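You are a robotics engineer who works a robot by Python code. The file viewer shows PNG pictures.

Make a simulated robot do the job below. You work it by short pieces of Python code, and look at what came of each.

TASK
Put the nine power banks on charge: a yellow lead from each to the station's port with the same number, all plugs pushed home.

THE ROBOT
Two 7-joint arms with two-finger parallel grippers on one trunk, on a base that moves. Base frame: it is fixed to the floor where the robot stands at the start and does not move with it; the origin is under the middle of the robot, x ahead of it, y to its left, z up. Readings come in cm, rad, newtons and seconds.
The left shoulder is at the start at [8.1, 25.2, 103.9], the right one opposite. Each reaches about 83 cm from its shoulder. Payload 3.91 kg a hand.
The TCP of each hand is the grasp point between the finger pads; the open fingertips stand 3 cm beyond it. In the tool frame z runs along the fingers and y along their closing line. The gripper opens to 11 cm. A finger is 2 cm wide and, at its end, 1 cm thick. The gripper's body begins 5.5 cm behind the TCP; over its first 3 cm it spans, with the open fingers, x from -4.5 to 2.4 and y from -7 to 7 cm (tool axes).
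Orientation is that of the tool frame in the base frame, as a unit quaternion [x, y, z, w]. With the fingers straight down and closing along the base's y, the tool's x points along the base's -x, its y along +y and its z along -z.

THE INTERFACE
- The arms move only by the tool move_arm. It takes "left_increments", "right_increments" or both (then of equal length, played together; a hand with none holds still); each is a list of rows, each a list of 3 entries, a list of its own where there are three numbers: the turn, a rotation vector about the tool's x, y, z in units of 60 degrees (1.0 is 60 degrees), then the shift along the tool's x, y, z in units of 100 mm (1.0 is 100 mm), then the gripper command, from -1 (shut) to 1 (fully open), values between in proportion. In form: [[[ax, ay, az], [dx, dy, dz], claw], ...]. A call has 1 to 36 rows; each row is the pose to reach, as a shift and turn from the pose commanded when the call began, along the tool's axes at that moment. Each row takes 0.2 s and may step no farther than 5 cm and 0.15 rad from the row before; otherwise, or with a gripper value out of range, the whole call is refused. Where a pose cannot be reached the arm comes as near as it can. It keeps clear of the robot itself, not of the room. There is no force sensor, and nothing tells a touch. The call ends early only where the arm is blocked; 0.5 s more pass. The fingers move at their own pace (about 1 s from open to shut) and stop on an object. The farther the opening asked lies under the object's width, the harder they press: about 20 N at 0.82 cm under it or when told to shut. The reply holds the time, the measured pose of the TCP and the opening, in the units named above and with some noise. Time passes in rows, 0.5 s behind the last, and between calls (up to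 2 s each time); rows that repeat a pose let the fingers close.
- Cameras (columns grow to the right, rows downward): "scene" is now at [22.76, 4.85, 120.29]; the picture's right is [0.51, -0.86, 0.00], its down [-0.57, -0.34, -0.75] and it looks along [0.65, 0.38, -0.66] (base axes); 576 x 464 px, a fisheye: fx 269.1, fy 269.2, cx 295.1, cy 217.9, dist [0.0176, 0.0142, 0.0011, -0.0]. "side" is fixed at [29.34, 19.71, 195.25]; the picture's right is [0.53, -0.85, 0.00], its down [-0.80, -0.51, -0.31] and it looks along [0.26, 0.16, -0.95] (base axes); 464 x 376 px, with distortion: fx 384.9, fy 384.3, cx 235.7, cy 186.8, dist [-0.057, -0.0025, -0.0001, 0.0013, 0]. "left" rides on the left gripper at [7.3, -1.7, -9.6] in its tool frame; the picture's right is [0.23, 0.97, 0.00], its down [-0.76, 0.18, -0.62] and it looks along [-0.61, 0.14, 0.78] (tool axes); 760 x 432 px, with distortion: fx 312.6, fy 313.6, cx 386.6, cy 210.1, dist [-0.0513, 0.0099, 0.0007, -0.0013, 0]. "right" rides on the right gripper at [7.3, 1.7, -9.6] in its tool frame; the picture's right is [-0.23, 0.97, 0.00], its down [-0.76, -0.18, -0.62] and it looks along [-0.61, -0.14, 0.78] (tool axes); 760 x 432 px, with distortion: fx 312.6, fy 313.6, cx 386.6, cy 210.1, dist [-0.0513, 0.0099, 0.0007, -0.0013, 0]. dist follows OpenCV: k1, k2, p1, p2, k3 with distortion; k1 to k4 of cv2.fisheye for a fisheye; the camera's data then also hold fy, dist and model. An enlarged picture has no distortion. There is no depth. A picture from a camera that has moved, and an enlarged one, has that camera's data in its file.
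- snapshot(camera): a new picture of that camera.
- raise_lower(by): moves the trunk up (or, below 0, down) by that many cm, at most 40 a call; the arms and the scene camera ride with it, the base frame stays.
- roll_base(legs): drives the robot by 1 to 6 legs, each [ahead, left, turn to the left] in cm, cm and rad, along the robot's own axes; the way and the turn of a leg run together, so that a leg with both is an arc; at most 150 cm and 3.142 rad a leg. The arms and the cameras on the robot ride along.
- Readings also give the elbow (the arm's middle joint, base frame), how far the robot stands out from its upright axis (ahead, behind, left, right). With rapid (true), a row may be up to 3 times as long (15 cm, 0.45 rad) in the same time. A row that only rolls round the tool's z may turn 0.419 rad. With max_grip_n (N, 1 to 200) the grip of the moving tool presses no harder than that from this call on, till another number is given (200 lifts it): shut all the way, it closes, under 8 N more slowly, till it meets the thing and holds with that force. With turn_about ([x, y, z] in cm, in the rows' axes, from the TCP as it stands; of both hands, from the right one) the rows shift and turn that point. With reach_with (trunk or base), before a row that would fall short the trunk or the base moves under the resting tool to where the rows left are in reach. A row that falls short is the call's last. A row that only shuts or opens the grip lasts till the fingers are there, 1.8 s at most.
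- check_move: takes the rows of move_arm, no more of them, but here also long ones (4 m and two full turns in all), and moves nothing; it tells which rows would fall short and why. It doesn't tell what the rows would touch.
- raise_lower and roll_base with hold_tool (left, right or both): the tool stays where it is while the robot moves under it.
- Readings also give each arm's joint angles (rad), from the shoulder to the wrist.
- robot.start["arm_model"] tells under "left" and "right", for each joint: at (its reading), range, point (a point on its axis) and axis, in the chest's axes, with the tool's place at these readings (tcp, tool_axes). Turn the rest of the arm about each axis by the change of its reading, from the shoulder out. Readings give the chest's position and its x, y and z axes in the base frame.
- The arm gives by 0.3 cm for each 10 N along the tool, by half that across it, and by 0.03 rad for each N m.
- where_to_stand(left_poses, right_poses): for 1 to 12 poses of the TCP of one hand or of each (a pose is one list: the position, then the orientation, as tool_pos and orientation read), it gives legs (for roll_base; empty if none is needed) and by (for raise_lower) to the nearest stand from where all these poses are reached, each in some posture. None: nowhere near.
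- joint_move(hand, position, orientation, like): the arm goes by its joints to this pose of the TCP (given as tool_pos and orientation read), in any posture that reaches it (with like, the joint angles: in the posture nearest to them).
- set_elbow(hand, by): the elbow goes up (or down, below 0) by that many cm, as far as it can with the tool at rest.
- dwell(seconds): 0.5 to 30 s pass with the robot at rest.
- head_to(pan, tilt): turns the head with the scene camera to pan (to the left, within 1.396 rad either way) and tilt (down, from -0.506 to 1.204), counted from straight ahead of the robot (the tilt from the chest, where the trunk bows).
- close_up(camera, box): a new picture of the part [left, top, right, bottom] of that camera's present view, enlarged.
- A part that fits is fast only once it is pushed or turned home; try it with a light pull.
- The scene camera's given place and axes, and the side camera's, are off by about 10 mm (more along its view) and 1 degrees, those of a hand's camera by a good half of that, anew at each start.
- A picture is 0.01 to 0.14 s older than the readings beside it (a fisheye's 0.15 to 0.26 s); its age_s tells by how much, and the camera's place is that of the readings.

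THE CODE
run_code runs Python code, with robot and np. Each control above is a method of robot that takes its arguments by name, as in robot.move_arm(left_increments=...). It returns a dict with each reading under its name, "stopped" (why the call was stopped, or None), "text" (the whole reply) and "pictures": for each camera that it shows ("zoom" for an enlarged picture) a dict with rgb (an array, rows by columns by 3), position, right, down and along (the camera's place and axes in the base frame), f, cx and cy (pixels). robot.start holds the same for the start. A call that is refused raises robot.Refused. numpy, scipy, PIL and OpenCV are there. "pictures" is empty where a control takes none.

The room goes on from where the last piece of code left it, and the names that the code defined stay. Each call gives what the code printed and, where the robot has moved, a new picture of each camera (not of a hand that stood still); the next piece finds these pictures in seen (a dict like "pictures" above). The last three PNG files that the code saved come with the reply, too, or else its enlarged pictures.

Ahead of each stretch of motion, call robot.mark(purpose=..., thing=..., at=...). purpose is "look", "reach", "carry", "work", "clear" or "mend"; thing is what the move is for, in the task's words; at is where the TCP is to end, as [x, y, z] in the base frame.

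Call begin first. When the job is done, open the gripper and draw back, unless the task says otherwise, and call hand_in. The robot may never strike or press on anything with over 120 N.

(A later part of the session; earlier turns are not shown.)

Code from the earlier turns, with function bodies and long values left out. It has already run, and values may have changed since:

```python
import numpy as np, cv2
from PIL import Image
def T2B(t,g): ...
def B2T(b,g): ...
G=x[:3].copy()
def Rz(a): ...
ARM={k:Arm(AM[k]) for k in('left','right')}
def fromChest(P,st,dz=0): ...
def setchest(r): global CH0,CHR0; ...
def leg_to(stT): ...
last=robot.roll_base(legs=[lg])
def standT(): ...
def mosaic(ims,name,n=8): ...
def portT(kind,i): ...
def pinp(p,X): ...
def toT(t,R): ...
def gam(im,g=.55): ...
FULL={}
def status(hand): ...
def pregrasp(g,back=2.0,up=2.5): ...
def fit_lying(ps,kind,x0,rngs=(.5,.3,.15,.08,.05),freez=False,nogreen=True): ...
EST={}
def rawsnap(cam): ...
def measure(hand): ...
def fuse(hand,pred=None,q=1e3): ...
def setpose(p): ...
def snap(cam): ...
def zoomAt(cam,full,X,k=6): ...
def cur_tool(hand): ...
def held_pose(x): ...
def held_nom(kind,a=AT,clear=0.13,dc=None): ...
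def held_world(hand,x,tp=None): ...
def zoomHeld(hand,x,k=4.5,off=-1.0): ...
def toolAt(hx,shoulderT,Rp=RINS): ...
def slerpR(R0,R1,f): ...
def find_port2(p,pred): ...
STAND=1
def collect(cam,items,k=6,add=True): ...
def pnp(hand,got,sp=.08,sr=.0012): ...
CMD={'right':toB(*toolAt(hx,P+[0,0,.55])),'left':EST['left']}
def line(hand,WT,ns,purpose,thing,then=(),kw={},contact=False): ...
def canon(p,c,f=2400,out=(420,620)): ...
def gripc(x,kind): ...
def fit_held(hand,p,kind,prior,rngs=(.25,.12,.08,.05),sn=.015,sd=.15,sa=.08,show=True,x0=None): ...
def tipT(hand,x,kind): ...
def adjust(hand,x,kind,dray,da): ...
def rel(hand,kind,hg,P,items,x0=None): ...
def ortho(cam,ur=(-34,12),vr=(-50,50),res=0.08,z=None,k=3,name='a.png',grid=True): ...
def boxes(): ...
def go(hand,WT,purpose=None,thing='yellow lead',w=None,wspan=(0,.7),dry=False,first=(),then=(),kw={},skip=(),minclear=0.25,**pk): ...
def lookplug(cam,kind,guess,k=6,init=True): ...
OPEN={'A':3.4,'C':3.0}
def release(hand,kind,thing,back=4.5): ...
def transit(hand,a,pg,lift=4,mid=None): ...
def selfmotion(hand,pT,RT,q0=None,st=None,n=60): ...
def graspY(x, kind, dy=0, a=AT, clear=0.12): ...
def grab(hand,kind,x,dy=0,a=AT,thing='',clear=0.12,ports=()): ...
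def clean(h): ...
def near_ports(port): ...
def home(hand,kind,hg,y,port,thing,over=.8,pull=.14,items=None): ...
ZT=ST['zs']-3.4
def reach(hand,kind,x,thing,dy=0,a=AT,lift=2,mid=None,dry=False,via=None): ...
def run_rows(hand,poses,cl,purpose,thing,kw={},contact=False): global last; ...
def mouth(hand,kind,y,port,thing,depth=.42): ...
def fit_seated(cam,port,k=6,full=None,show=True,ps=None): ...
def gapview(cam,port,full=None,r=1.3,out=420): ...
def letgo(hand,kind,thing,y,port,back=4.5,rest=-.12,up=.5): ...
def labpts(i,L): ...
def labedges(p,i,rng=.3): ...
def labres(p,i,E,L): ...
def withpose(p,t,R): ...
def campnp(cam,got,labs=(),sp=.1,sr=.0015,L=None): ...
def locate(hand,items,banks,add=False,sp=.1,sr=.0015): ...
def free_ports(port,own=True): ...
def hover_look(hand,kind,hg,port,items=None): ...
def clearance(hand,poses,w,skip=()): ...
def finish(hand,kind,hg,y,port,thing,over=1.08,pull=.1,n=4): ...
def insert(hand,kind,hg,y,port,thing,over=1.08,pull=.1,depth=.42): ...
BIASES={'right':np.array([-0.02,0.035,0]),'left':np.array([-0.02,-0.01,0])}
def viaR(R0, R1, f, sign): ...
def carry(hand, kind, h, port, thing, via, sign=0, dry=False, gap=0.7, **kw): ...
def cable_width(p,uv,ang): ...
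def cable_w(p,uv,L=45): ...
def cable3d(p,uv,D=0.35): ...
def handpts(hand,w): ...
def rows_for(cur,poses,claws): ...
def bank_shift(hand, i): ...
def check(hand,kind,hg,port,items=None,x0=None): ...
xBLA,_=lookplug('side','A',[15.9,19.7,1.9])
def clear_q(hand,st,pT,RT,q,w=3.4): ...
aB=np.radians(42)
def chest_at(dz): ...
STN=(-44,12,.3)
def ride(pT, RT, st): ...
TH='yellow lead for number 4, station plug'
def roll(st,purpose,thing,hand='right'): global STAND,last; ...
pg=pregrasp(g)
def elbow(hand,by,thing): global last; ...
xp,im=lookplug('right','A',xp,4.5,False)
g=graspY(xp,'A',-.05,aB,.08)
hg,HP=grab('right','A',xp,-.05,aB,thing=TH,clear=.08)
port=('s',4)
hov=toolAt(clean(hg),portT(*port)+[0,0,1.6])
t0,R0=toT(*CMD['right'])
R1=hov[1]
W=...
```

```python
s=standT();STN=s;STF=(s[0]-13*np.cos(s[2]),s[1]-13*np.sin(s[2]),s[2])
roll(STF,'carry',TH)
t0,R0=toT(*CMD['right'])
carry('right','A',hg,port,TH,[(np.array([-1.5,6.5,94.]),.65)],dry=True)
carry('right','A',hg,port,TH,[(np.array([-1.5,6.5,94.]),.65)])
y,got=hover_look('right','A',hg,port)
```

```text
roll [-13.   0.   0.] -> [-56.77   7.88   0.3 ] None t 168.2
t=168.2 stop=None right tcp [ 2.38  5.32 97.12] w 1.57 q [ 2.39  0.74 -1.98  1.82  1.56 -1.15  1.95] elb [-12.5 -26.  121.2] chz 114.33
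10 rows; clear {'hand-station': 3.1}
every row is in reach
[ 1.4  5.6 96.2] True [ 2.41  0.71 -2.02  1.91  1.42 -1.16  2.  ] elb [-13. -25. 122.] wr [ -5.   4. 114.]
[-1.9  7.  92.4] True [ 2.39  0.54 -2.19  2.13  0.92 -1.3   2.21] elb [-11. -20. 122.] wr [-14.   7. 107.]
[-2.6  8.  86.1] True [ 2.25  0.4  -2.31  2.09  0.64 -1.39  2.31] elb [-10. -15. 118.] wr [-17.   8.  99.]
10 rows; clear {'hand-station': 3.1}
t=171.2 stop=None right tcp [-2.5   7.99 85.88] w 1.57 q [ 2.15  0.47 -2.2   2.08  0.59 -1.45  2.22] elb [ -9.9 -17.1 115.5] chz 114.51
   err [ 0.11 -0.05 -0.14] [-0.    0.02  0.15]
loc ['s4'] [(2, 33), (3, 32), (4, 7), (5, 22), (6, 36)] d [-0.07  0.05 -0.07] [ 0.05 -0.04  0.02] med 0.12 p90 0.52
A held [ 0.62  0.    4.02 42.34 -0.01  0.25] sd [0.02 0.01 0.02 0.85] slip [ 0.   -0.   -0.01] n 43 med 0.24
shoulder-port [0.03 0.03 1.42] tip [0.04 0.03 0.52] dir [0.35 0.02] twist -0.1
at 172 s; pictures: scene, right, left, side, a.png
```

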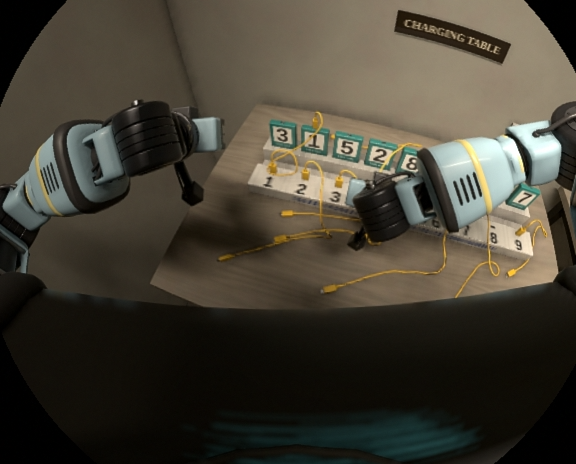

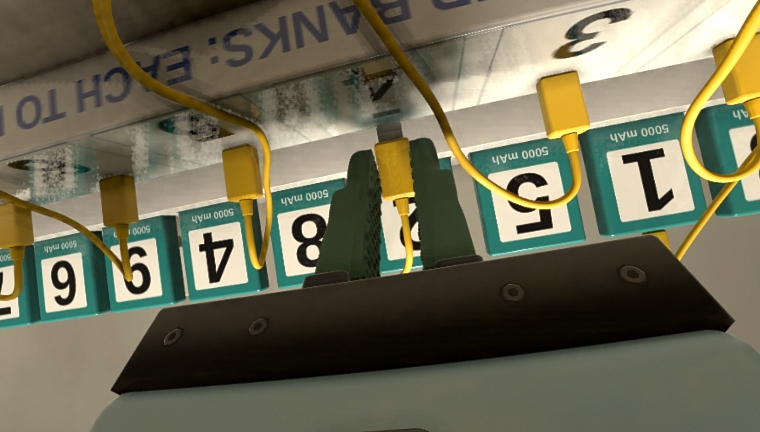

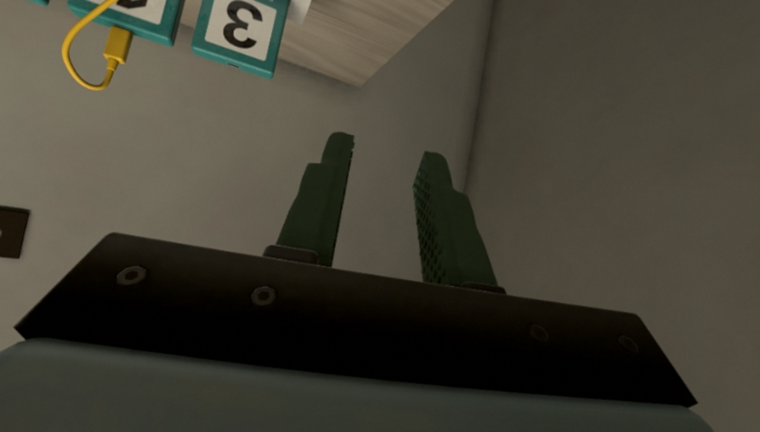

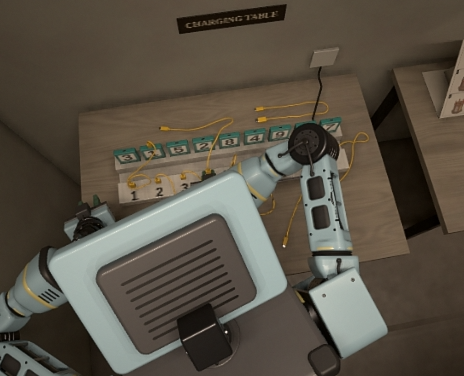

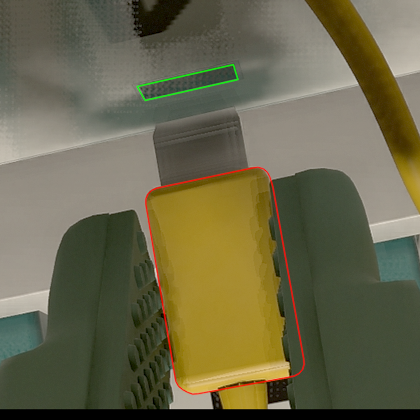

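```python
import inspect
BIAS=BIASES['right'].copy()
y3=insert('right','A',hg,y,port,TH)
print(y3)
```

```text
t=172.9 stop=None right tcp [-2.67  7.93 85.28] w 1.57 q [ 2.13  0.46 -2.2   2.07  0.57 -1.45  2.22] elb [-10.  -17.  114.8] chz 114.51
   err [-0.01 -0.06  0.22] [ 0.02 -0.32  0.12]
loc [] [(3, 32), (4, 8), (5, 19), (6, 36)] d [-0.01  0.03 -0.01] [0.05 0.03 0.02] med 0.04 p90 0.1
A held [ 0.59  0.    4.05 43.65  0.07  0.02] sd [0.02 0.01 0.03 1.16] slip [-0.   -0.01 -0.  ] n 43 med 0.35
shoulder-port [0.01 0.02 0.7 ] tip [ 0.04  0.02 -0.2 ] dir [1.62 0.01]
t=174.0 stop=None right tcp [-2.61  8.06 84.49] w 1.57 q [ 2.1   0.45 -2.21  2.06  0.53 -1.47  2.24] elb [ -9.8 -17.1 114.1] chz 114.58
   err [-0.04 -0.01  1.07] [ 0.06 -1.45 -0.03]
loc [] [(3, 23), (4, 10), (5, 17), (6, 27)] d [-0.03  0.   -0.1 ] [0.   0.05 0.03] med 0.04 p90 0.1
A held [ 0.59  0.    4.05 43.48  0.08  0.07] sd [0.02 0.01 0.03 1.18] slip [-0. -0. -0.] n 43 med 0.3
shoulder-port [ 0.03  0.03 -0.04] tip [ 0.07  0.03 -0.94] dir [2.55 0.01]
t=174.7 stop=None right tcp [-2.54  7.96 84.48] w 1.57 q [ 2.11  0.46 -2.2   2.06  0.56 -1.45  2.22] elb [ -9.8 -17.  113.8] chz 114.51
   err [ 0.06 -0.07 -0.1 ] [-0.05  0.11  0.19]
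loc [] [(3, 23), (4, 11), (5, 17), (6, 27)] d [-0.06  0.05 -0.01] [-0.02 -0.03 -0.  ] med 0.04 p90 0.1
A held [ 0.6   0.    4.03 43.14  0.14  0.09] sd [0.02 0.01 0.03 1.19] slip [-0.   -0.01 -0.  ] n 43 med 0.28
shoulder-port [-0.01  0.02 -0.01] tip [ 0.01  0.02 -0.91] dir [ 0.7  -0.22]
[0.6  0.   4.03 0.75 0.   0.  ]
at 175 s; pictures: scene, right, side, a.png
```

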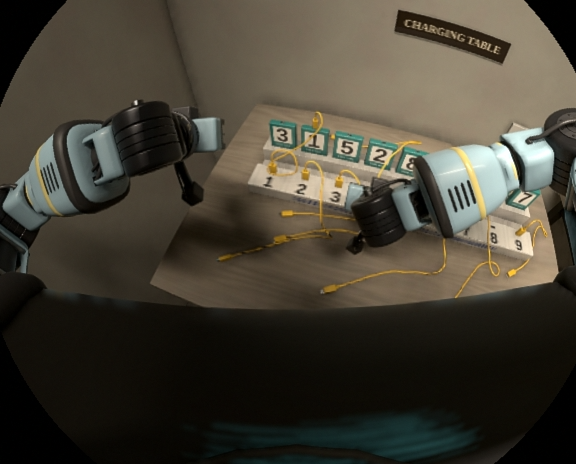

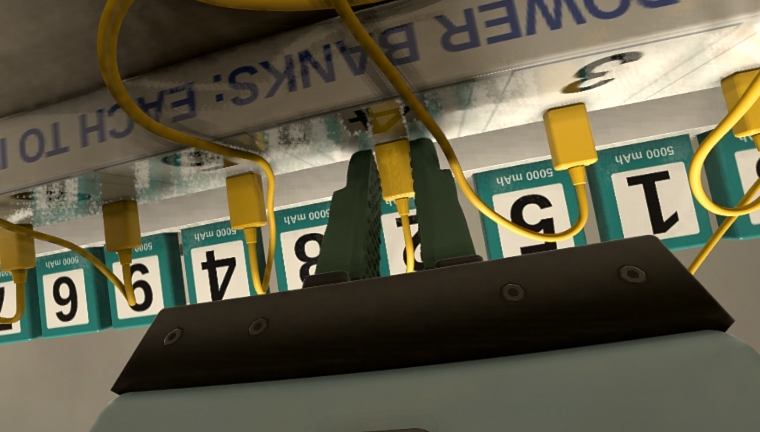

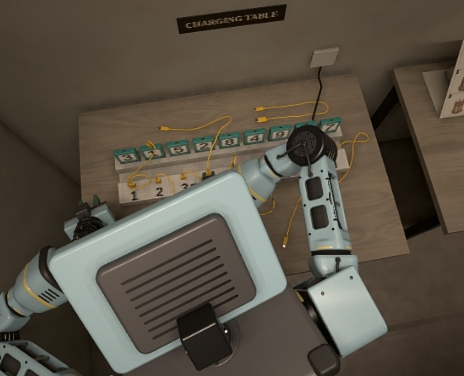

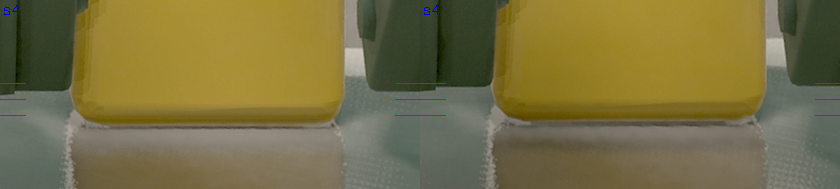

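```python
e=letgo('right','A',TH,y3,port)
locate('right',[],range(3,8))
mosaic([gapview('right',('s',i)) for i in (3,4,5,6)],'a.png')
```

```text
t=176.7 stop=None right tcp [-5.85  7.93 88.  ] w 3.39 q [ 2.2   0.46 -2.16  2.21  0.66 -1.54  2.26] elb [ -9.6 -17.1 116.1] chz 114.04
   err [ 0.04 -0.16  0.03] [ 0.32 -0.04 -0.28]
loc [] [(3, 26), (4, 25), (5, 12), (6, 36), (7, 32)] d [-0.01  0.   -0.  ] [ 0.05  0.04 -0.05] med 0.04 p90 0.11
at 177 s; pictures: scene, right, side, a.png
```

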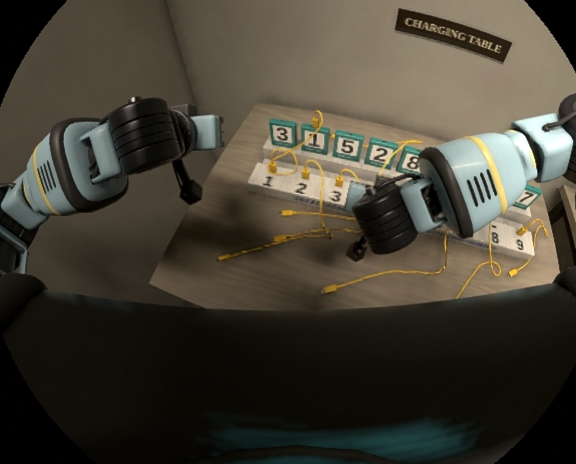

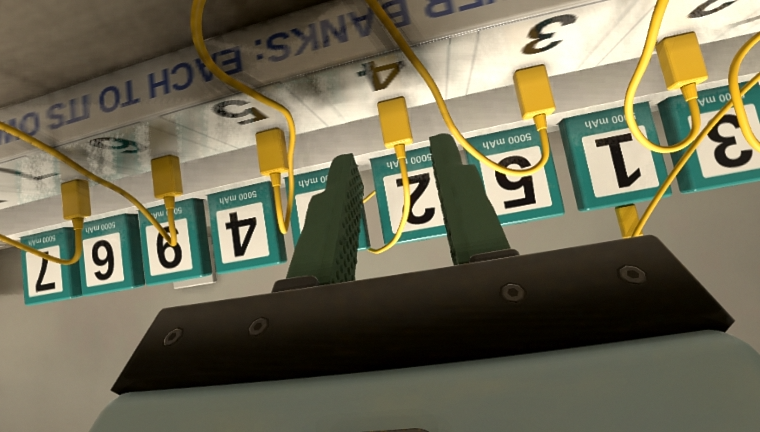

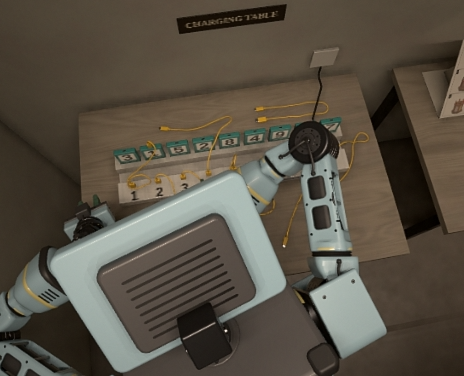

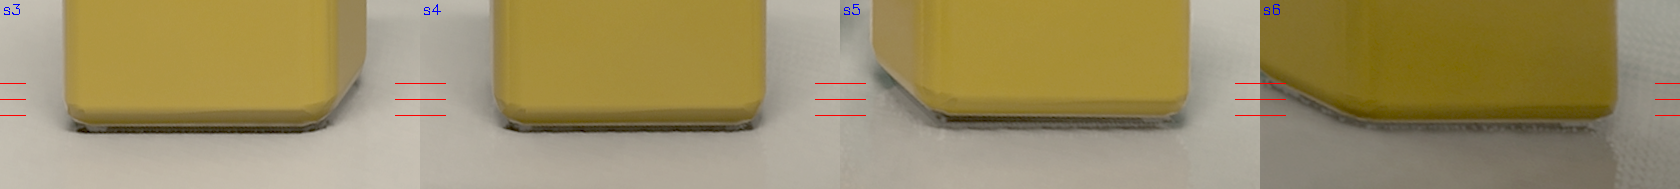

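```python
P5=portT('s',5)
fr=snap('right');fs=snap('scene');fl=snap('left');fsd=snap('side')
ims=[]
for cam,f,k in(('right',fr,2.5),('left',fl,6),('side',fsd,6)):
    try:
        q=zoomAt(cam,f,T2B(P5+[-2,0,3],G),k);ims.append(cv2.resize(gam(q['rgb'],.7),None,fx=1,fy=1));print(q['rgb'].shape)
    except Exception as ex: print(cam,ex)
for i,im in enumerate(ims): Image.fromarray(im).save(f'a{i}.png')
```

```text
(434, 760, 3)
(434, 760, 3)
(380, 464, 3)
at 177 s; pictures: a0.png, a1.png, a2.png
```

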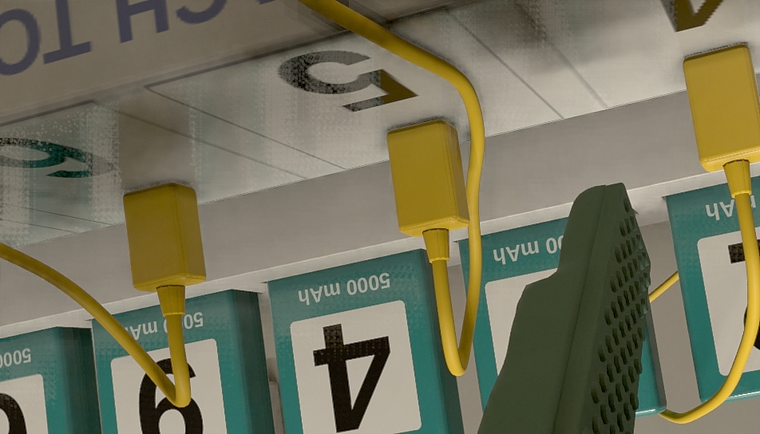

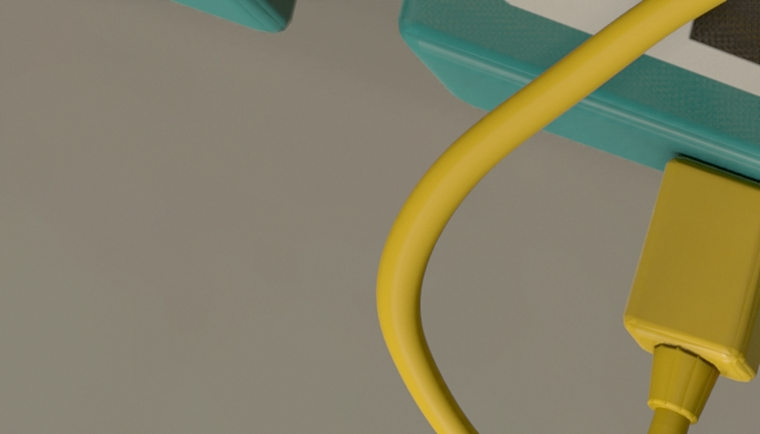

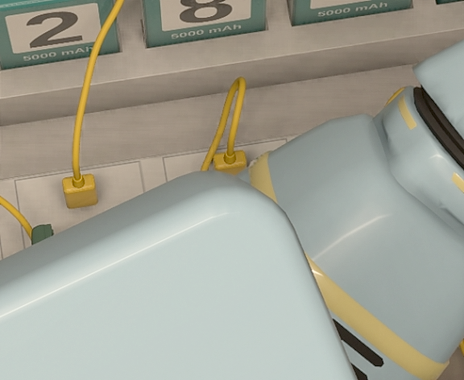

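```python
qa=zoomAt('right',fr,T2B(P5+[-2,0,3],G),2.5);qb=zoomAt('side',fsd,T2B(P5+[-2,0,3],G),6)
def rayT(q,uv):
    d=np.array(q['along'])+np.array(q['right'])*(uv[0]-q['cx'])/q['f']+np.array(q['down'])*(uv[1]-q['cy'])/q.get('fy',q['f'])
    o=B2T(np.array(q['position']),G)[0];return o,Rz(-G[2])@d/np.linalg.norm(d)
print(pinp(qa,T2B(P5+[0,0,2.3],G)),pinp(qb,T2B(P5+[0,0,2.3],G)))
cb=np.array([[241,77],[232,90],[224,115],[215,143],[205,170]])
cbb=np.concatenate([np.linspace(a,b,30) for a,b in zip(cb[:-1],cb[1:])])
def tri2(a,b):
    (o1,d1),(o2,d2)=a,b;s=np.linalg.lstsq(np.c_[d1,-d2],o2-o1,rcond=None)[0];p1=o1+s[0]*d1;p2=o2+s[1]*d2;return p1,np.linalg.norm(p1-p2)
for uv in[(458,370),(470,320),(475,250),(474,190),(477,130),(465,85),(430,58)]:
    r=rayT(qa,uv);best=min([tri2(r,rayT(qb,c)) for c in cbb],key=lambda x:x[1]);o,d=r
    print(uv,(best[0]-P5).round(2),round(best[1],2),'| on top',(o+d*(P5[2]+.17-o[2])/d[2]-P5).round(2))
```

```text
[[432.43 211.39]] [[229.03 161.64]]
(458, 370) [ 2.7  -0.78  6.11] 0.15 | on top [ 69.45 -34.81   0.17]
(470, 320) [-0.88  1.53  5.29] 0.46 | on top [ 31.96 -14.27   0.17]
(475, 250) [-0.14  1.57  3.45] 0.61 | on top [12.77 -4.35  0.17]
(474, 190) [0.51 1.49 1.7 ] 0.61 | on top [ 5.   -0.52  0.17]
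(477, 130) [ 1.25  1.5  -0.2 ] 0.71 | on top [0.4  1.87 0.17]
(465, 85) [ 1.69  1.15 -1.75] 0.41 | on top [-2.18  2.85  0.17]
(430, 58) [ 1.55  0.29 -2.71] 0.53 | on top [-3.69  2.84  0.17]
at 177 s; pictures: 1321_zoom.png, 1322_zoom.png
```

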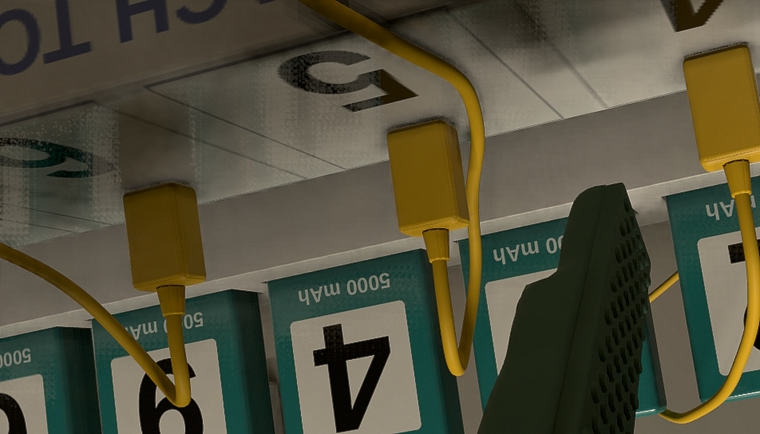

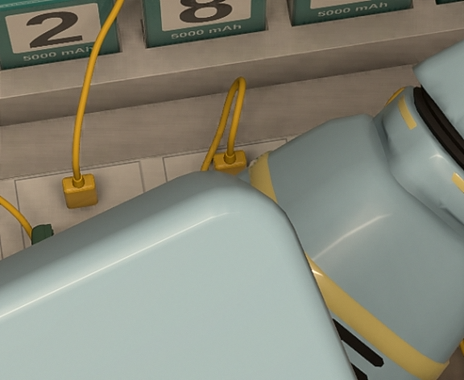

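```python
port=('s',5);TH='yellow lead for number 5, station plug';P=portT(*port)
hn=held_nom('A',clear=.15); g=toolAt(hn,P+BIAS+[0,0,.05]);pg=(g[0]-3.2*g[1][:,2],g[1])
print(g[0]-P,pg[0]-P,toT(*CMD['right'])[0]-P)
go('right',[((pg[0]+toT(*CMD['right'])[0])/2+[-.3,0,.3],g[1]),pg],'reach',TH,w=2.3,skip=('table',))
locate('right',[],range(3,8))
fr2=snap('right');qc=zoomAt('right',fr2,T2B(P5+[-1,0,2.5],G),2.5);Image.fromarray(gam(qc['rgb'],.7)).save('a.png')
```

```text
[-2.48  0.04  3.49] [-4.62  0.04  5.87] [-5.84  8.05  6.65]
5 rows; clear {'hand-s5': 3.0, 'hand-s4': 3.9}
t=178.3 stop=None right tcp [-4.31 -0.14 87.4 ] w 2.29 q [ 2.17  0.78 -2.17  2.29  0.58 -1.42  2.07] elb [-12.  -26.9 115.2] chz 114.62
   err [ 0.29 -0.13  0.13] [ 0.1   0.08 -0.16]
loc [] [(3, 35), (4, 30), (5, 18), (6, 14), (7, 32)] d [ 0.05  0.04 -0.06] [-0.02  0.   -0.03] med 0.04 p90 0.11
at 178 s; pictures: scene, right, side, a.png
```

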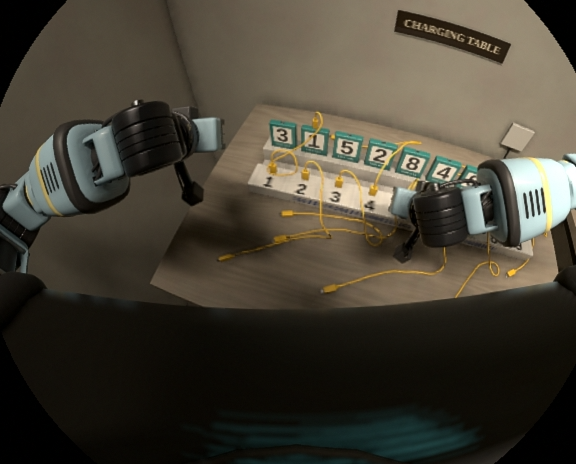

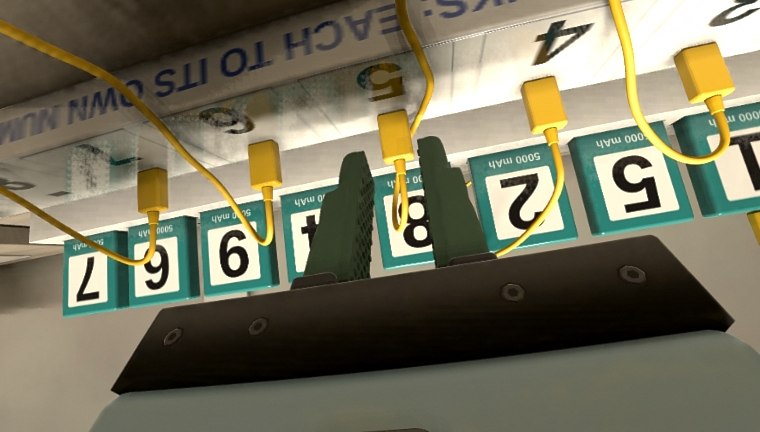

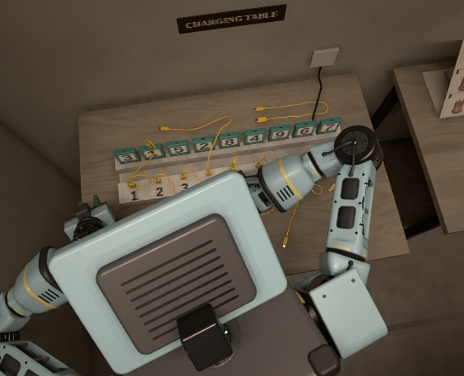

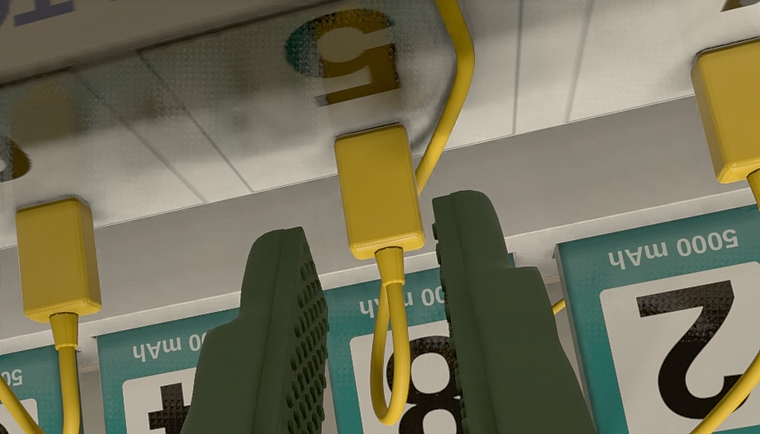

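```python
cb=np.array([[385,420],[379,370],[384,310],[400,230],[420,185],[445,130],[463,80],[464,50],[450,10]])
cbb=np.concatenate([np.linspace(a,b,30) for a,b in zip(cb[:-1],cb[1:])])
for uv in[(470,320),(475,250),(474,190),(477,130),(465,85),(430,58)]:
    r=rayT(qa,uv);best=min([tri2(r,rayT(qc,c)) for c in cbb],key=lambda x:x[1]);print(uv,(best[0]-P5).round(2),round(best[1],2))
print(g[1][:,2],g[0]+3*g[1][:,2]-P, g[0]+3*g[1][:,2]+g[1][:,0]-P,g[0]+3*g[1][:,2]-g[1][:,0]-P)
Image.fromarray(gam(qc['rgb'],.7)[::4,::4]).save('a.png')
```

```text
(470, 320) [ 3.63 -0.64  4.59] 0.01
(475, 250) [ 3.34 -0.02  2.56] 0.01
(474, 190) [1.92 0.86 1.22] 0.0
(477, 130) [0.06 2.01 0.31] 0.01
(465, 85) [-1.7   2.64 -0.07] 0.0
(430, 58) [-3.17  2.58 -0.12] 0.01
[ 0.67  0.   -0.74] [-0.48  0.04  1.26] [-1.22  0.04  0.59] [0.27 0.04 1.93]
at 178 s; pictures: a.png
```

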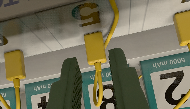

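```python
CMD['right']=EST['right']
go('right',[g],'reach',TH,vs=1.6,then=(0,),skip=('table',))
locate('right',[],range(3,8))
p=zoomHeld('right',hn);h5=fit_held('right',p,'A',hn,rngs=(.45,.3,.15,.08,.05),sn=.3,sd=.3,sa=.02)
t,R=toT(*held_world('right',h5));print(t-P,np.degrees(R[:2,0]))
mosaic([gapview('right',port)],'a.png')
```

```text
5 rows; clear {'hand-station': 1.7, 'hand-s5': 0.6}
t=179.9 stop=None right tcp [-2.58  0.08 84.79] w 1.6 q [ 2.11  0.77 -2.18  2.2   0.53 -1.36  2.05] elb [-11.8 -26.9 113.9] chz 114.62
   err [-0.06  0.02 -0.  ] [0.03 0.05 0.09]
loc [] [(3, 28), (4, 22), (5, 9), (6, 14), (7, 18)] d [-0.06 -0.04 -0.09] [-0.02  0.01  0.05] med 0.05 p90 0.12
A held [ 0.33  0.04  4.23 47.87 -0.89  0.08] sd [0.01 0.01 0.02 0.91] slip [-0.07 -0.01 -0.13] n 41 med 0.22
[-0.01  0.05  0.03] [-0.2  0.9]
at 180 s; pictures: scene, right, side, a.png
```

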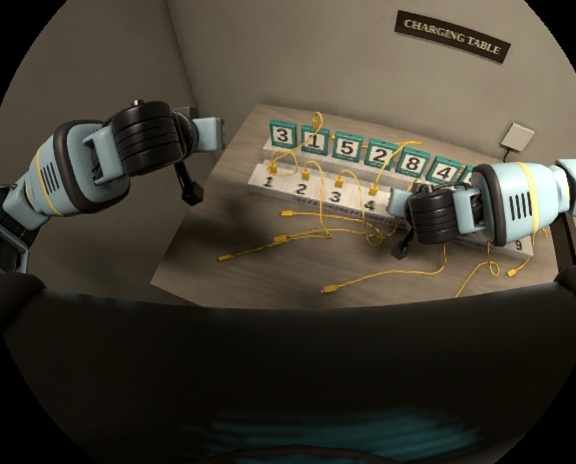

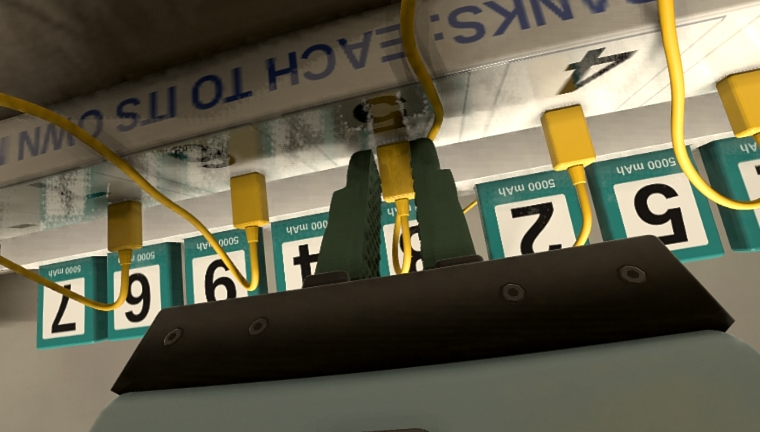

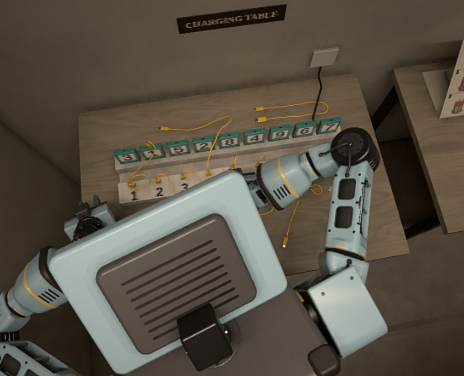

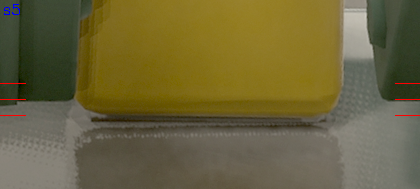

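```python
CMD['right']=EST['right']
y3=finish('right','A',h5,h5,port,TH,over=1.05,n=3);print(y3)
```

```text
t=180.8 stop=None right tcp [-2.68  0.1  84.63] w 1.59 q [ 2.09  0.76 -2.18  2.2   0.49 -1.38  2.07] elb [-12.2 -26.5 113.6] chz 114.56
   err [0.01 0.07 1.  ] [-0.02 -1.45 -0.08]
loc ['s8'] [(3, 28), (4, 23), (5, 10), (6, 15), (7, 21)] d [-0.09 -0.03 -0.05] [-0.04  0.03 -0.03] med 0.07 p90 0.16
A held [ 0.34  0.02  4.22 47.47 -0.36 -0.05] sd [0.01 0.   0.02 0.82] slip [-0.01 -0.   -0.  ] n 42 med 0.23
shoulder-port [-0.03  0.05 -0.02] tip [-0.02  0.06 -0.92] dir [1.01 0.32]
t=181.5 stop=None right tcp [-2.66  0.   84.78] w 1.59 q [ 2.1   0.77 -2.17  2.21  0.52 -1.37  2.05] elb [-12.1 -26.7 113.5] chz 114.52
   err [-0.03  0.04 -0.03] [-0.06 -0.07  0.13]
loc ['s8'] [(3, 27), (4, 22), (5, 9), (6, 14), (7, 18)] d [ 0.01 -0.01 -0.08] [ 0.04 -0.01 -0.06] med 0.09 p90 0.28
A held [ 0.34  0.02  4.21 47.39 -0.36 -0.09] sd [0.01 0.   0.02 0.82] slip [-0.01 -0.    0.  ] n 41 med 0.21
shoulder-port [-0.05  0.06 -0.  ] tip [-0.05  0.06 -0.9 ] dir [-0.38  0.32]
[ 0.34  0.02  4.21  0.83 -0.01 -0.  ]
at 182 s; pictures: scene, side, a.png
```

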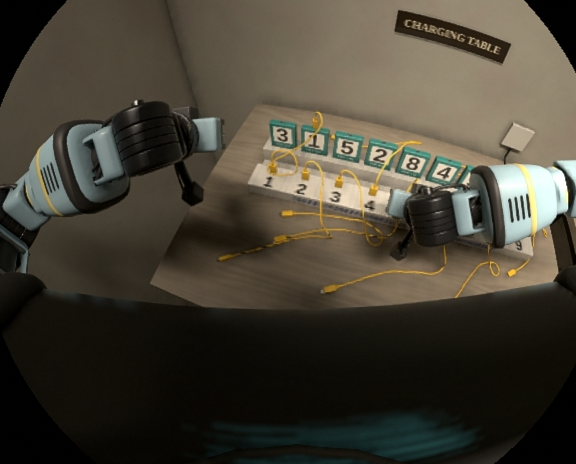

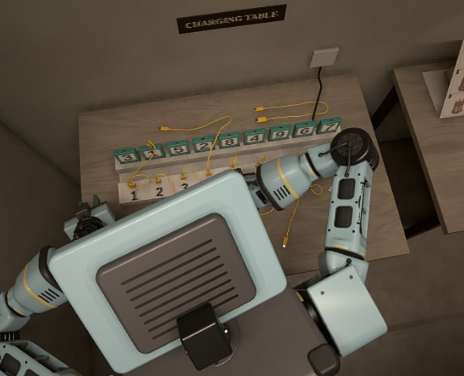

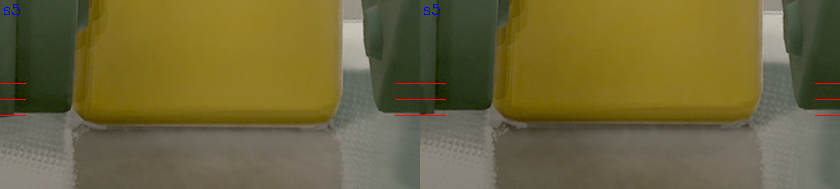

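```python
e=letgo('right','A',TH,y3,port)
locate('right',[],range(3,8))
mosaic([gapview('right',('s',i)) for i in (4,5,6)],'b.png')
im=ortho('side',(-6,32),(-45,45),0.08,k=3,name='a.png')
```

```text
t=183.3 stop=None right tcp [-5.83 -0.06 88.74] w 3.4 q [ 2.19  0.8  -2.14  2.36  0.59 -1.48  2.07] elb [-12.4 -27.6 115.2] chz 114.34
   err [-0.08 -0.14  0.36] [ 0.18 -0.05  0.13]
loc [] [(3, 34), (4, 21), (5, 24), (6, 9), (7, 33)] d [-0.05  0.01 -0.07] [-0.01  0.02  0.  ] med 0.03 p90 0.09
at 183 s; pictures: scene, right, side, b.png, a.png
```

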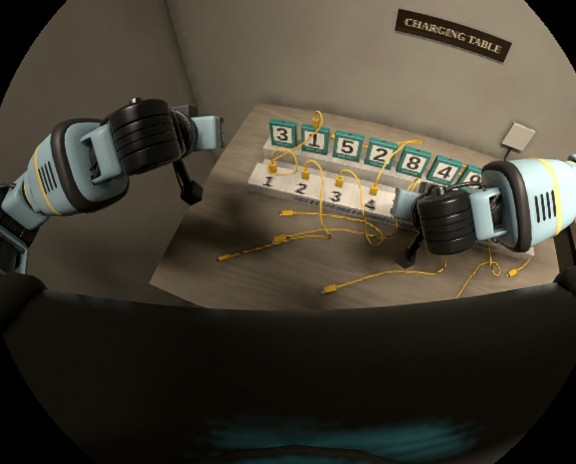

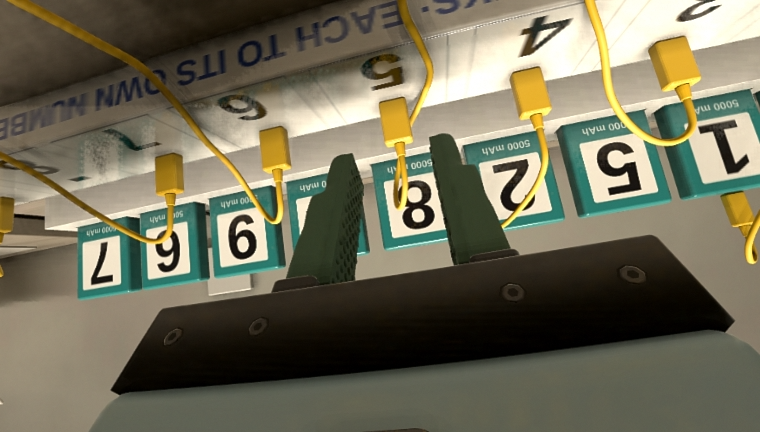

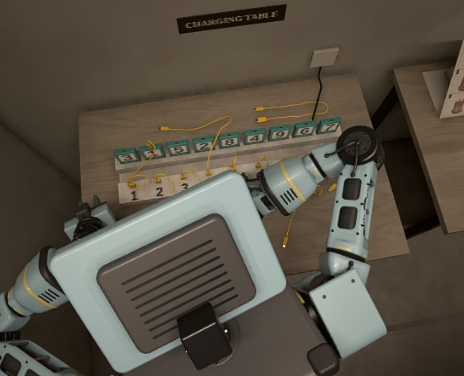

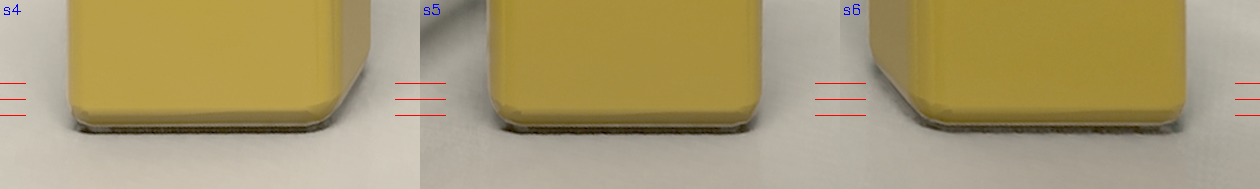

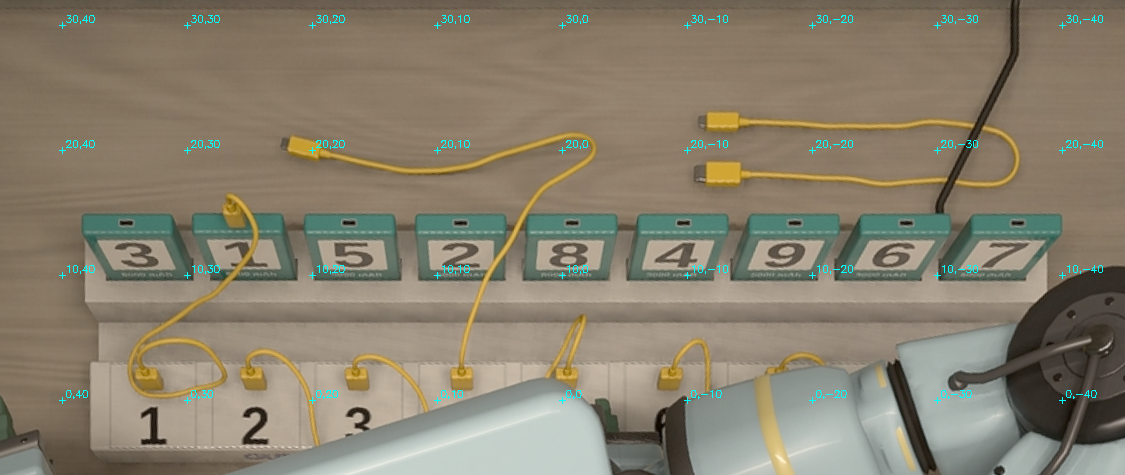

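```python
xBLC,i1=lookplug('side','C',[20.2,21.6,1.35]);xBRC,i2=lookplug('side','C',[22.2,-11.5,1.56]);xBRA,i3=lookplug('side','A',[18,-11.4,1.55])
print(xBLC,xBRC,xBRA,STN,STF,standT(),aB)
q=zoomAt('side',snap('side'),T2B([20,-32,ZT],G),6)
mosaic([i1,i2,i3,cv2.resize(gam(q['rgb'],.7),(366,300))],'a.png')
```

```text
C fit [20.346 21.843  1.322 -0.   ] n 81 med 0.35
C fit [ 22.194 -11.486   1.557  -0.   ] n 81 med 0.29
A fit [ 17.982 -11.416   1.554  -0.   ] n 83 med 0.44
[20.35 21.84  1.32] [ 22.19 -11.49   1.56] [ 17.98 -11.42   1.55] (np.float64(-43.95395759054309), np.float64(11.783668527134278), np.float64(0.30592188206194115)) (np.float64(-56.3503638516666), np.float64(7.86842756275191), np.float64(0.30592188206194115)) (np.float64(-56.80868519272016), np.float64(7.871267950272674), np.float64(0.30392188206194115)) 0.7330382858376184
at 183 s; pictures: a.png
```

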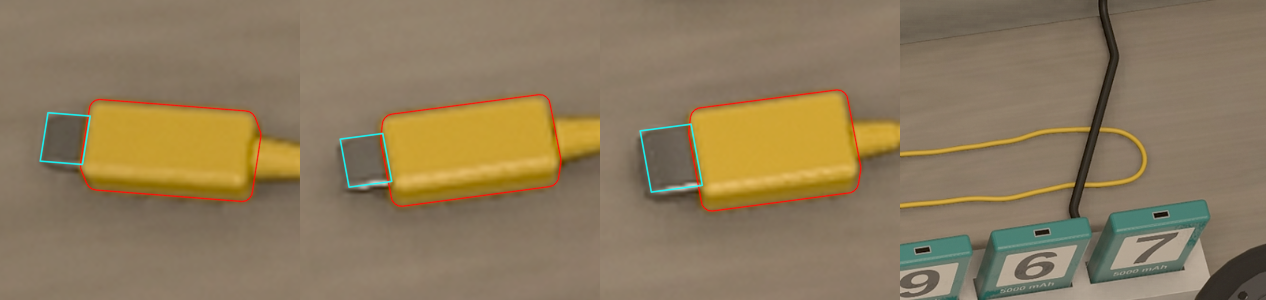

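```python
print(ARM['right'].lim)
def armclear(hand,q,st):
    Ps=np.array([fromChest(p,st)[0] for p in ARM[hand].fk(q)[2]]);f=np.linspace(.15,1,7)[:,None];X2=Ps[5]*(1-f)+Ps[3]*f;rr=np.array([5.5,7.2,7.2,6.2,5,5.5,6.3])
    return min((np.linalg.norm(np.maximum(0,np.maximum(np.array(b)[:,0]-X2,X2-np.array(b)[:,1])),axis=1)-rr).min() for b in boxes().values()),np.linalg.norm(Ps[5]-Ps[1])
hc=held_nom('C',aB,.08)
key={'BLC':graspY(xBLC,'C',.15,aB,.08),'BRC':graspY(xBRC,'C',0,aB,.08),'BRA':graspY(xBRA,'A',0,aB,.08),'b6':toolAt(hc,portT('b',6)),'b6h':toolAt(hc,portT('b',6)+[0,0,4]),'b5':toolAt(hc,portT('b',5)),'b5h':toolAt(hc,portT('b',5)+[0,0,4])}
for st in [STN,(-46,11.2,.31),(-48,10.6,.31),(-46,16,.31),(-46,20,.31)]:
    print(np.round(st,2))
    for k,(p,R) in key.items():
        o=selfmotion('right',p,R,st=st)
        if o is None:print('  ',k,None);continue
        c=np.array([armclear('right',r[3:],st) for r in o]);ok=c[:,0]>1
        print('  ',k,'dist',c[0,1].round(1),'elbz',o[[0,-1],2].round(0),'clear for z>',o[ok,2].min().round(0) if ok.any() else None,'best',c[:,0].max().round(1),'q top',o[-1,3:].round(2))
```

```text
[[-1.15  2.97]
 [-0.4   2.57]
 [-2.57  2.57]
 [ 0.03  2.51]
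 [-2.86  2.86]
 [-2.01  2.01]
 [-3.    3.  ]]
[-43.95  11.78   0.31]
   BLC dist 54.6 elbz [ 88. 114.] clear for z> 103.0 best 4.2 q top [ 2.11  0.46 -2.34  1.3   2.86 -0.37  1.84]
   BRC dist 57.9 elbz [ 91. 112.] clear for z> 103.0 best 3.9 q top [ 2.06  1.03 -2.3   1.09  2.86 -0.98  1.28]
   BRA dist 54.1 elbz [ 88. 114.] clear for z> 106.0 best 3.4 q top [ 2.22  1.13 -2.47  1.33  2.86 -0.85  1.28]
   b6 None
   b6h None
   b5 None
   b5h None
[-46.    11.2    0.31]
   BLC dist 56.5 elbz [ 89. 112.] clear for z> 103.0 best 3.7 q top [ 2.08  0.43 -2.3   1.18  2.85 -0.44  1.84]
   BRC dist 59.5 elbz [ 92. 111.] clear for z> 103.0 best 3.5 q top [ 1.99  0.97 -2.23  0.96  2.86 -1.03  1.29]
   BRA dist 55.7 elbz [ 89. 113.] clear for z> 106.0 best 3.1 q top [ 2.15  1.08 -2.39  1.23  2.86 -0.89  1.29]
   b6 None
   b6h None
   b5 dist 27.3 elbz [ 81. 126.] clear for z> 86.0 best 18.6 q top [ 2.62  0.72 -2.56  2.45  0.59 -1.32  2.28]
   b5h dist 26.5 elbz [ 90. 129.] clear for z> 90.0 best 22.0 q top [ 2.78  0.72 -2.57  2.48  0.72 -1.27  2.23]
[-48.    10.6    0.31]
   BLC dist 58.5 elbz [ 91. 111.] clear for z> 104.0 best 3.1 q top [ 2.03  0.39 -2.25  1.04  2.84 -0.53  1.84]
   BRC dist 61.2 elbz [ 94. 109.] clear for z> 103.0 best 3.0 q top [ 1.93  0.9  -2.15  0.81  2.85 -1.11  1.29]
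   BRA dist 57.3 elbz [ 90. 112.] clear for z> 106.0 best 2.7 q top [ 2.06  1.04 -2.29  1.13  2.84 -0.94  1.31]
   b6 dist 27.3 elbz [ 85. 120.] clear for z> 86.0 best 18.8 q top [ 2.62  1.16 -2.55  2.46  0.48 -1.26  1.89]
   b6h dist 26.4 elbz [ 86. 121.] clear for z> 86.0 best 21.7 q top [ 2.79  1.18 -2.57  2.49  0.62 -1.26  1.81]
   b5 dist 29.3 elbz [ 82. 126.] clear for z> 86.0 best 18.8 q top [ 2.62  0.7  -2.55  2.39  0.61 -1.27  2.25]
   b5h dist 28.5 elbz [ 83. 129.] clear for z> 86.0 best 22.1 q top [ 2.77  0.7  -2.57  2.41  0.74 -1.22  2.2 ]
[-46.    16.     0.31]
   BLC dist 55.3 elbz [ 88. 113.] clear for z> 104.0 best 3.8 q top [ 2.1   0.54 -2.32  1.26  2.86 -0.46  1.77]
   BRC dist 61.0 elbz [ 94. 109.] clear for z> 103.0 best 3.1 q top [ 1.93  1.   -2.16  0.83  2.85 -1.16  1.22]
   BRA dist 57.3 elbz [ 90. 112.] clear for z> 106.0 best 2.8 q top [ 2.1   1.13 -2.35  1.13  2.86 -1.01  1.22]
   b6 None
   b6h None
   b5 dist 25.8 elbz [ 83. 122.] clear for z> 86.0 best 18.5 q top [ 2.61  1.01 -2.55  2.51  0.49 -1.33  2.06]
   b5h None
[-46.    20.     0.31]
   BLC dist 54.5 elbz [ 88. 113.] clear for z> 104.0 best 3.7 q top [ 2.1   0.64 -2.31  1.3   2.83 -0.48  1.73]
   BRC dist 62.6 elbz [ 97. 108.] clear for z> 103.0 best 2.8 q top [ 1.86  0.99 -2.11  0.65  2.86 -1.29  1.15]
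   BRA dist 58.9 elbz [ 92. 111.] clear for z> 106.0 best 2.5 q top [ 2.03  1.16 -2.28  1.01  2.84 -1.11  1.17]
   b6 dist 25.9 elbz [107. 131.] clear for z> 107.0 best 20.3 q top [ 0.12  2.24 -0.35  2.5   0.14 -0.88  2.3 ]
   b6h None
   b5 None
   b5h None
at 183 s; pictures: none, as the robot has not moved
```

```python
STM=(-48.4,9.8,0.304)
TH='yellow lead for number 4, bank plug'
dyB=.15;gB=graspY(xBLC,'C',dyB,aB,.08);pgB=pregrasp(gB);print(gB[0],pgB[0])
cur=toT(*CMD['right']);top=ride(np.array([pgB[0][0]-2,pgB[0][1]-4,96.5]),pgB[1],STM);print(top[0])
W=[(cur[0]+[-1,1,5],slerpR(cur[1],top[1],.08)),(np.array([2,6,98.5]),slerpR(cur[1],top[1],.55)),top]
go('right',W,'reach',TH,w=OPEN['C'],dry=True,skip=())
print(toT(*EST['left'])[0])
```

```text
[19.8  18.94 80.95] [19.67 17.61 84.94]
[ 9.26 11.67 96.5 ]
18 rows; clear {}
every row is in reach
[-6.1  0.9 92.2] True [ 2.25  0.81 -2.03  2.36  0.81 -1.48  2.11] elb [-13. -28. 117.] wr [-18.   1. 107.]
[-2.1  3.6 96.1] True [ 2.26  0.83 -1.82  2.11  1.23 -1.33  2.19] elb [-13. -29. 118.] wr [-10.   2. 113.]
[ 2.4  6.4 98.2] True [ 2.19  0.81 -1.69  1.81  1.55 -1.2   2.28] elb [-13. -28. 117.] wr [ -1.   1. 116.]
[ 6.5  9.5 97.3] True [ 2.06  0.76 -1.6   1.56  1.78 -1.04  2.41] elb [-12. -26. 114.] wr [  5.  -0. 113.]
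[ 9.3 11.7 96.5] True [ 1.97  0.72 -1.53  1.41  1.92 -0.92  2.52] elb [-11. -25. 111.] wr [  8.  -1. 111.]
[-10.52  39.77 100.4 ]
at 183 s; pictures: scene, side
```

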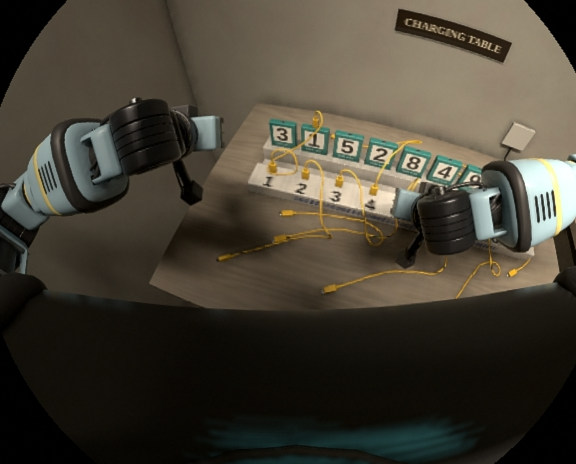

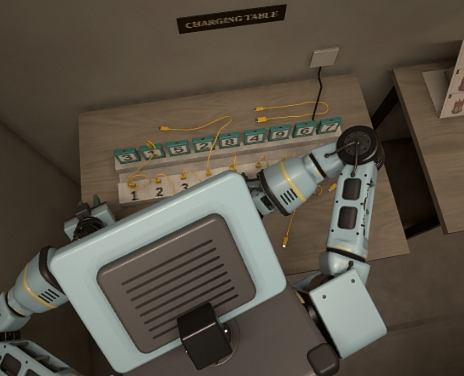

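```python
go('right',W,'reach',TH,w=OPEN['C'],skip=())
roll(STM,'reach',TH)
print(toT(*EST['right'])[0])
go('right',[(pgB[0]+[-.5,-1,3],pgB[1]),pgB,gB],'reach',TH,dry=True)
```

```text
18 rows; clear {}
t=187.4 stop=None right tcp [ 9.16 11.64 96.56] w 2.97 q [ 1.97  0.72 -1.54  1.42  1.92 -0.92  2.53] elb [-11.4 -24.9 111.4] chz 114.34
   err [-0.13  0.07  0.07] [-0.08  0.16 -0.23]
roll [ 8.6  -0.68  0.  ] -> [-48.67   9.65   0.3 ] None t 189.0
t=189.0 stop=None right tcp [17.31 13.43 96.55] w 2.97 q [ 1.97  0.72 -1.54  1.42  1.91 -0.92  2.53] elb [ -3.1 -23.3 111.6] chz 114.21
[17.32 13.44 96.55]
7 rows; clear {'hand-table': 1.2, 'hand-rack': 2.0, 'hand-banks': 3.4, 'arm-banks': 0.7}
every row is in reach
[18.8 16.  89.6] True [ 1.85  0.61 -1.54  1.25  1.91 -0.84  2.42] elb [ -3. -20. 108.] wr [ 18.   3. 104.]
[19.8 18.9 81. ] True [ 1.71  0.44 -1.52  0.98  1.95 -0.78  2.23] elb [ -3. -14. 103.] wr [19.  6. 95.]
at 189 s; pictures: scene, right, left, side
```

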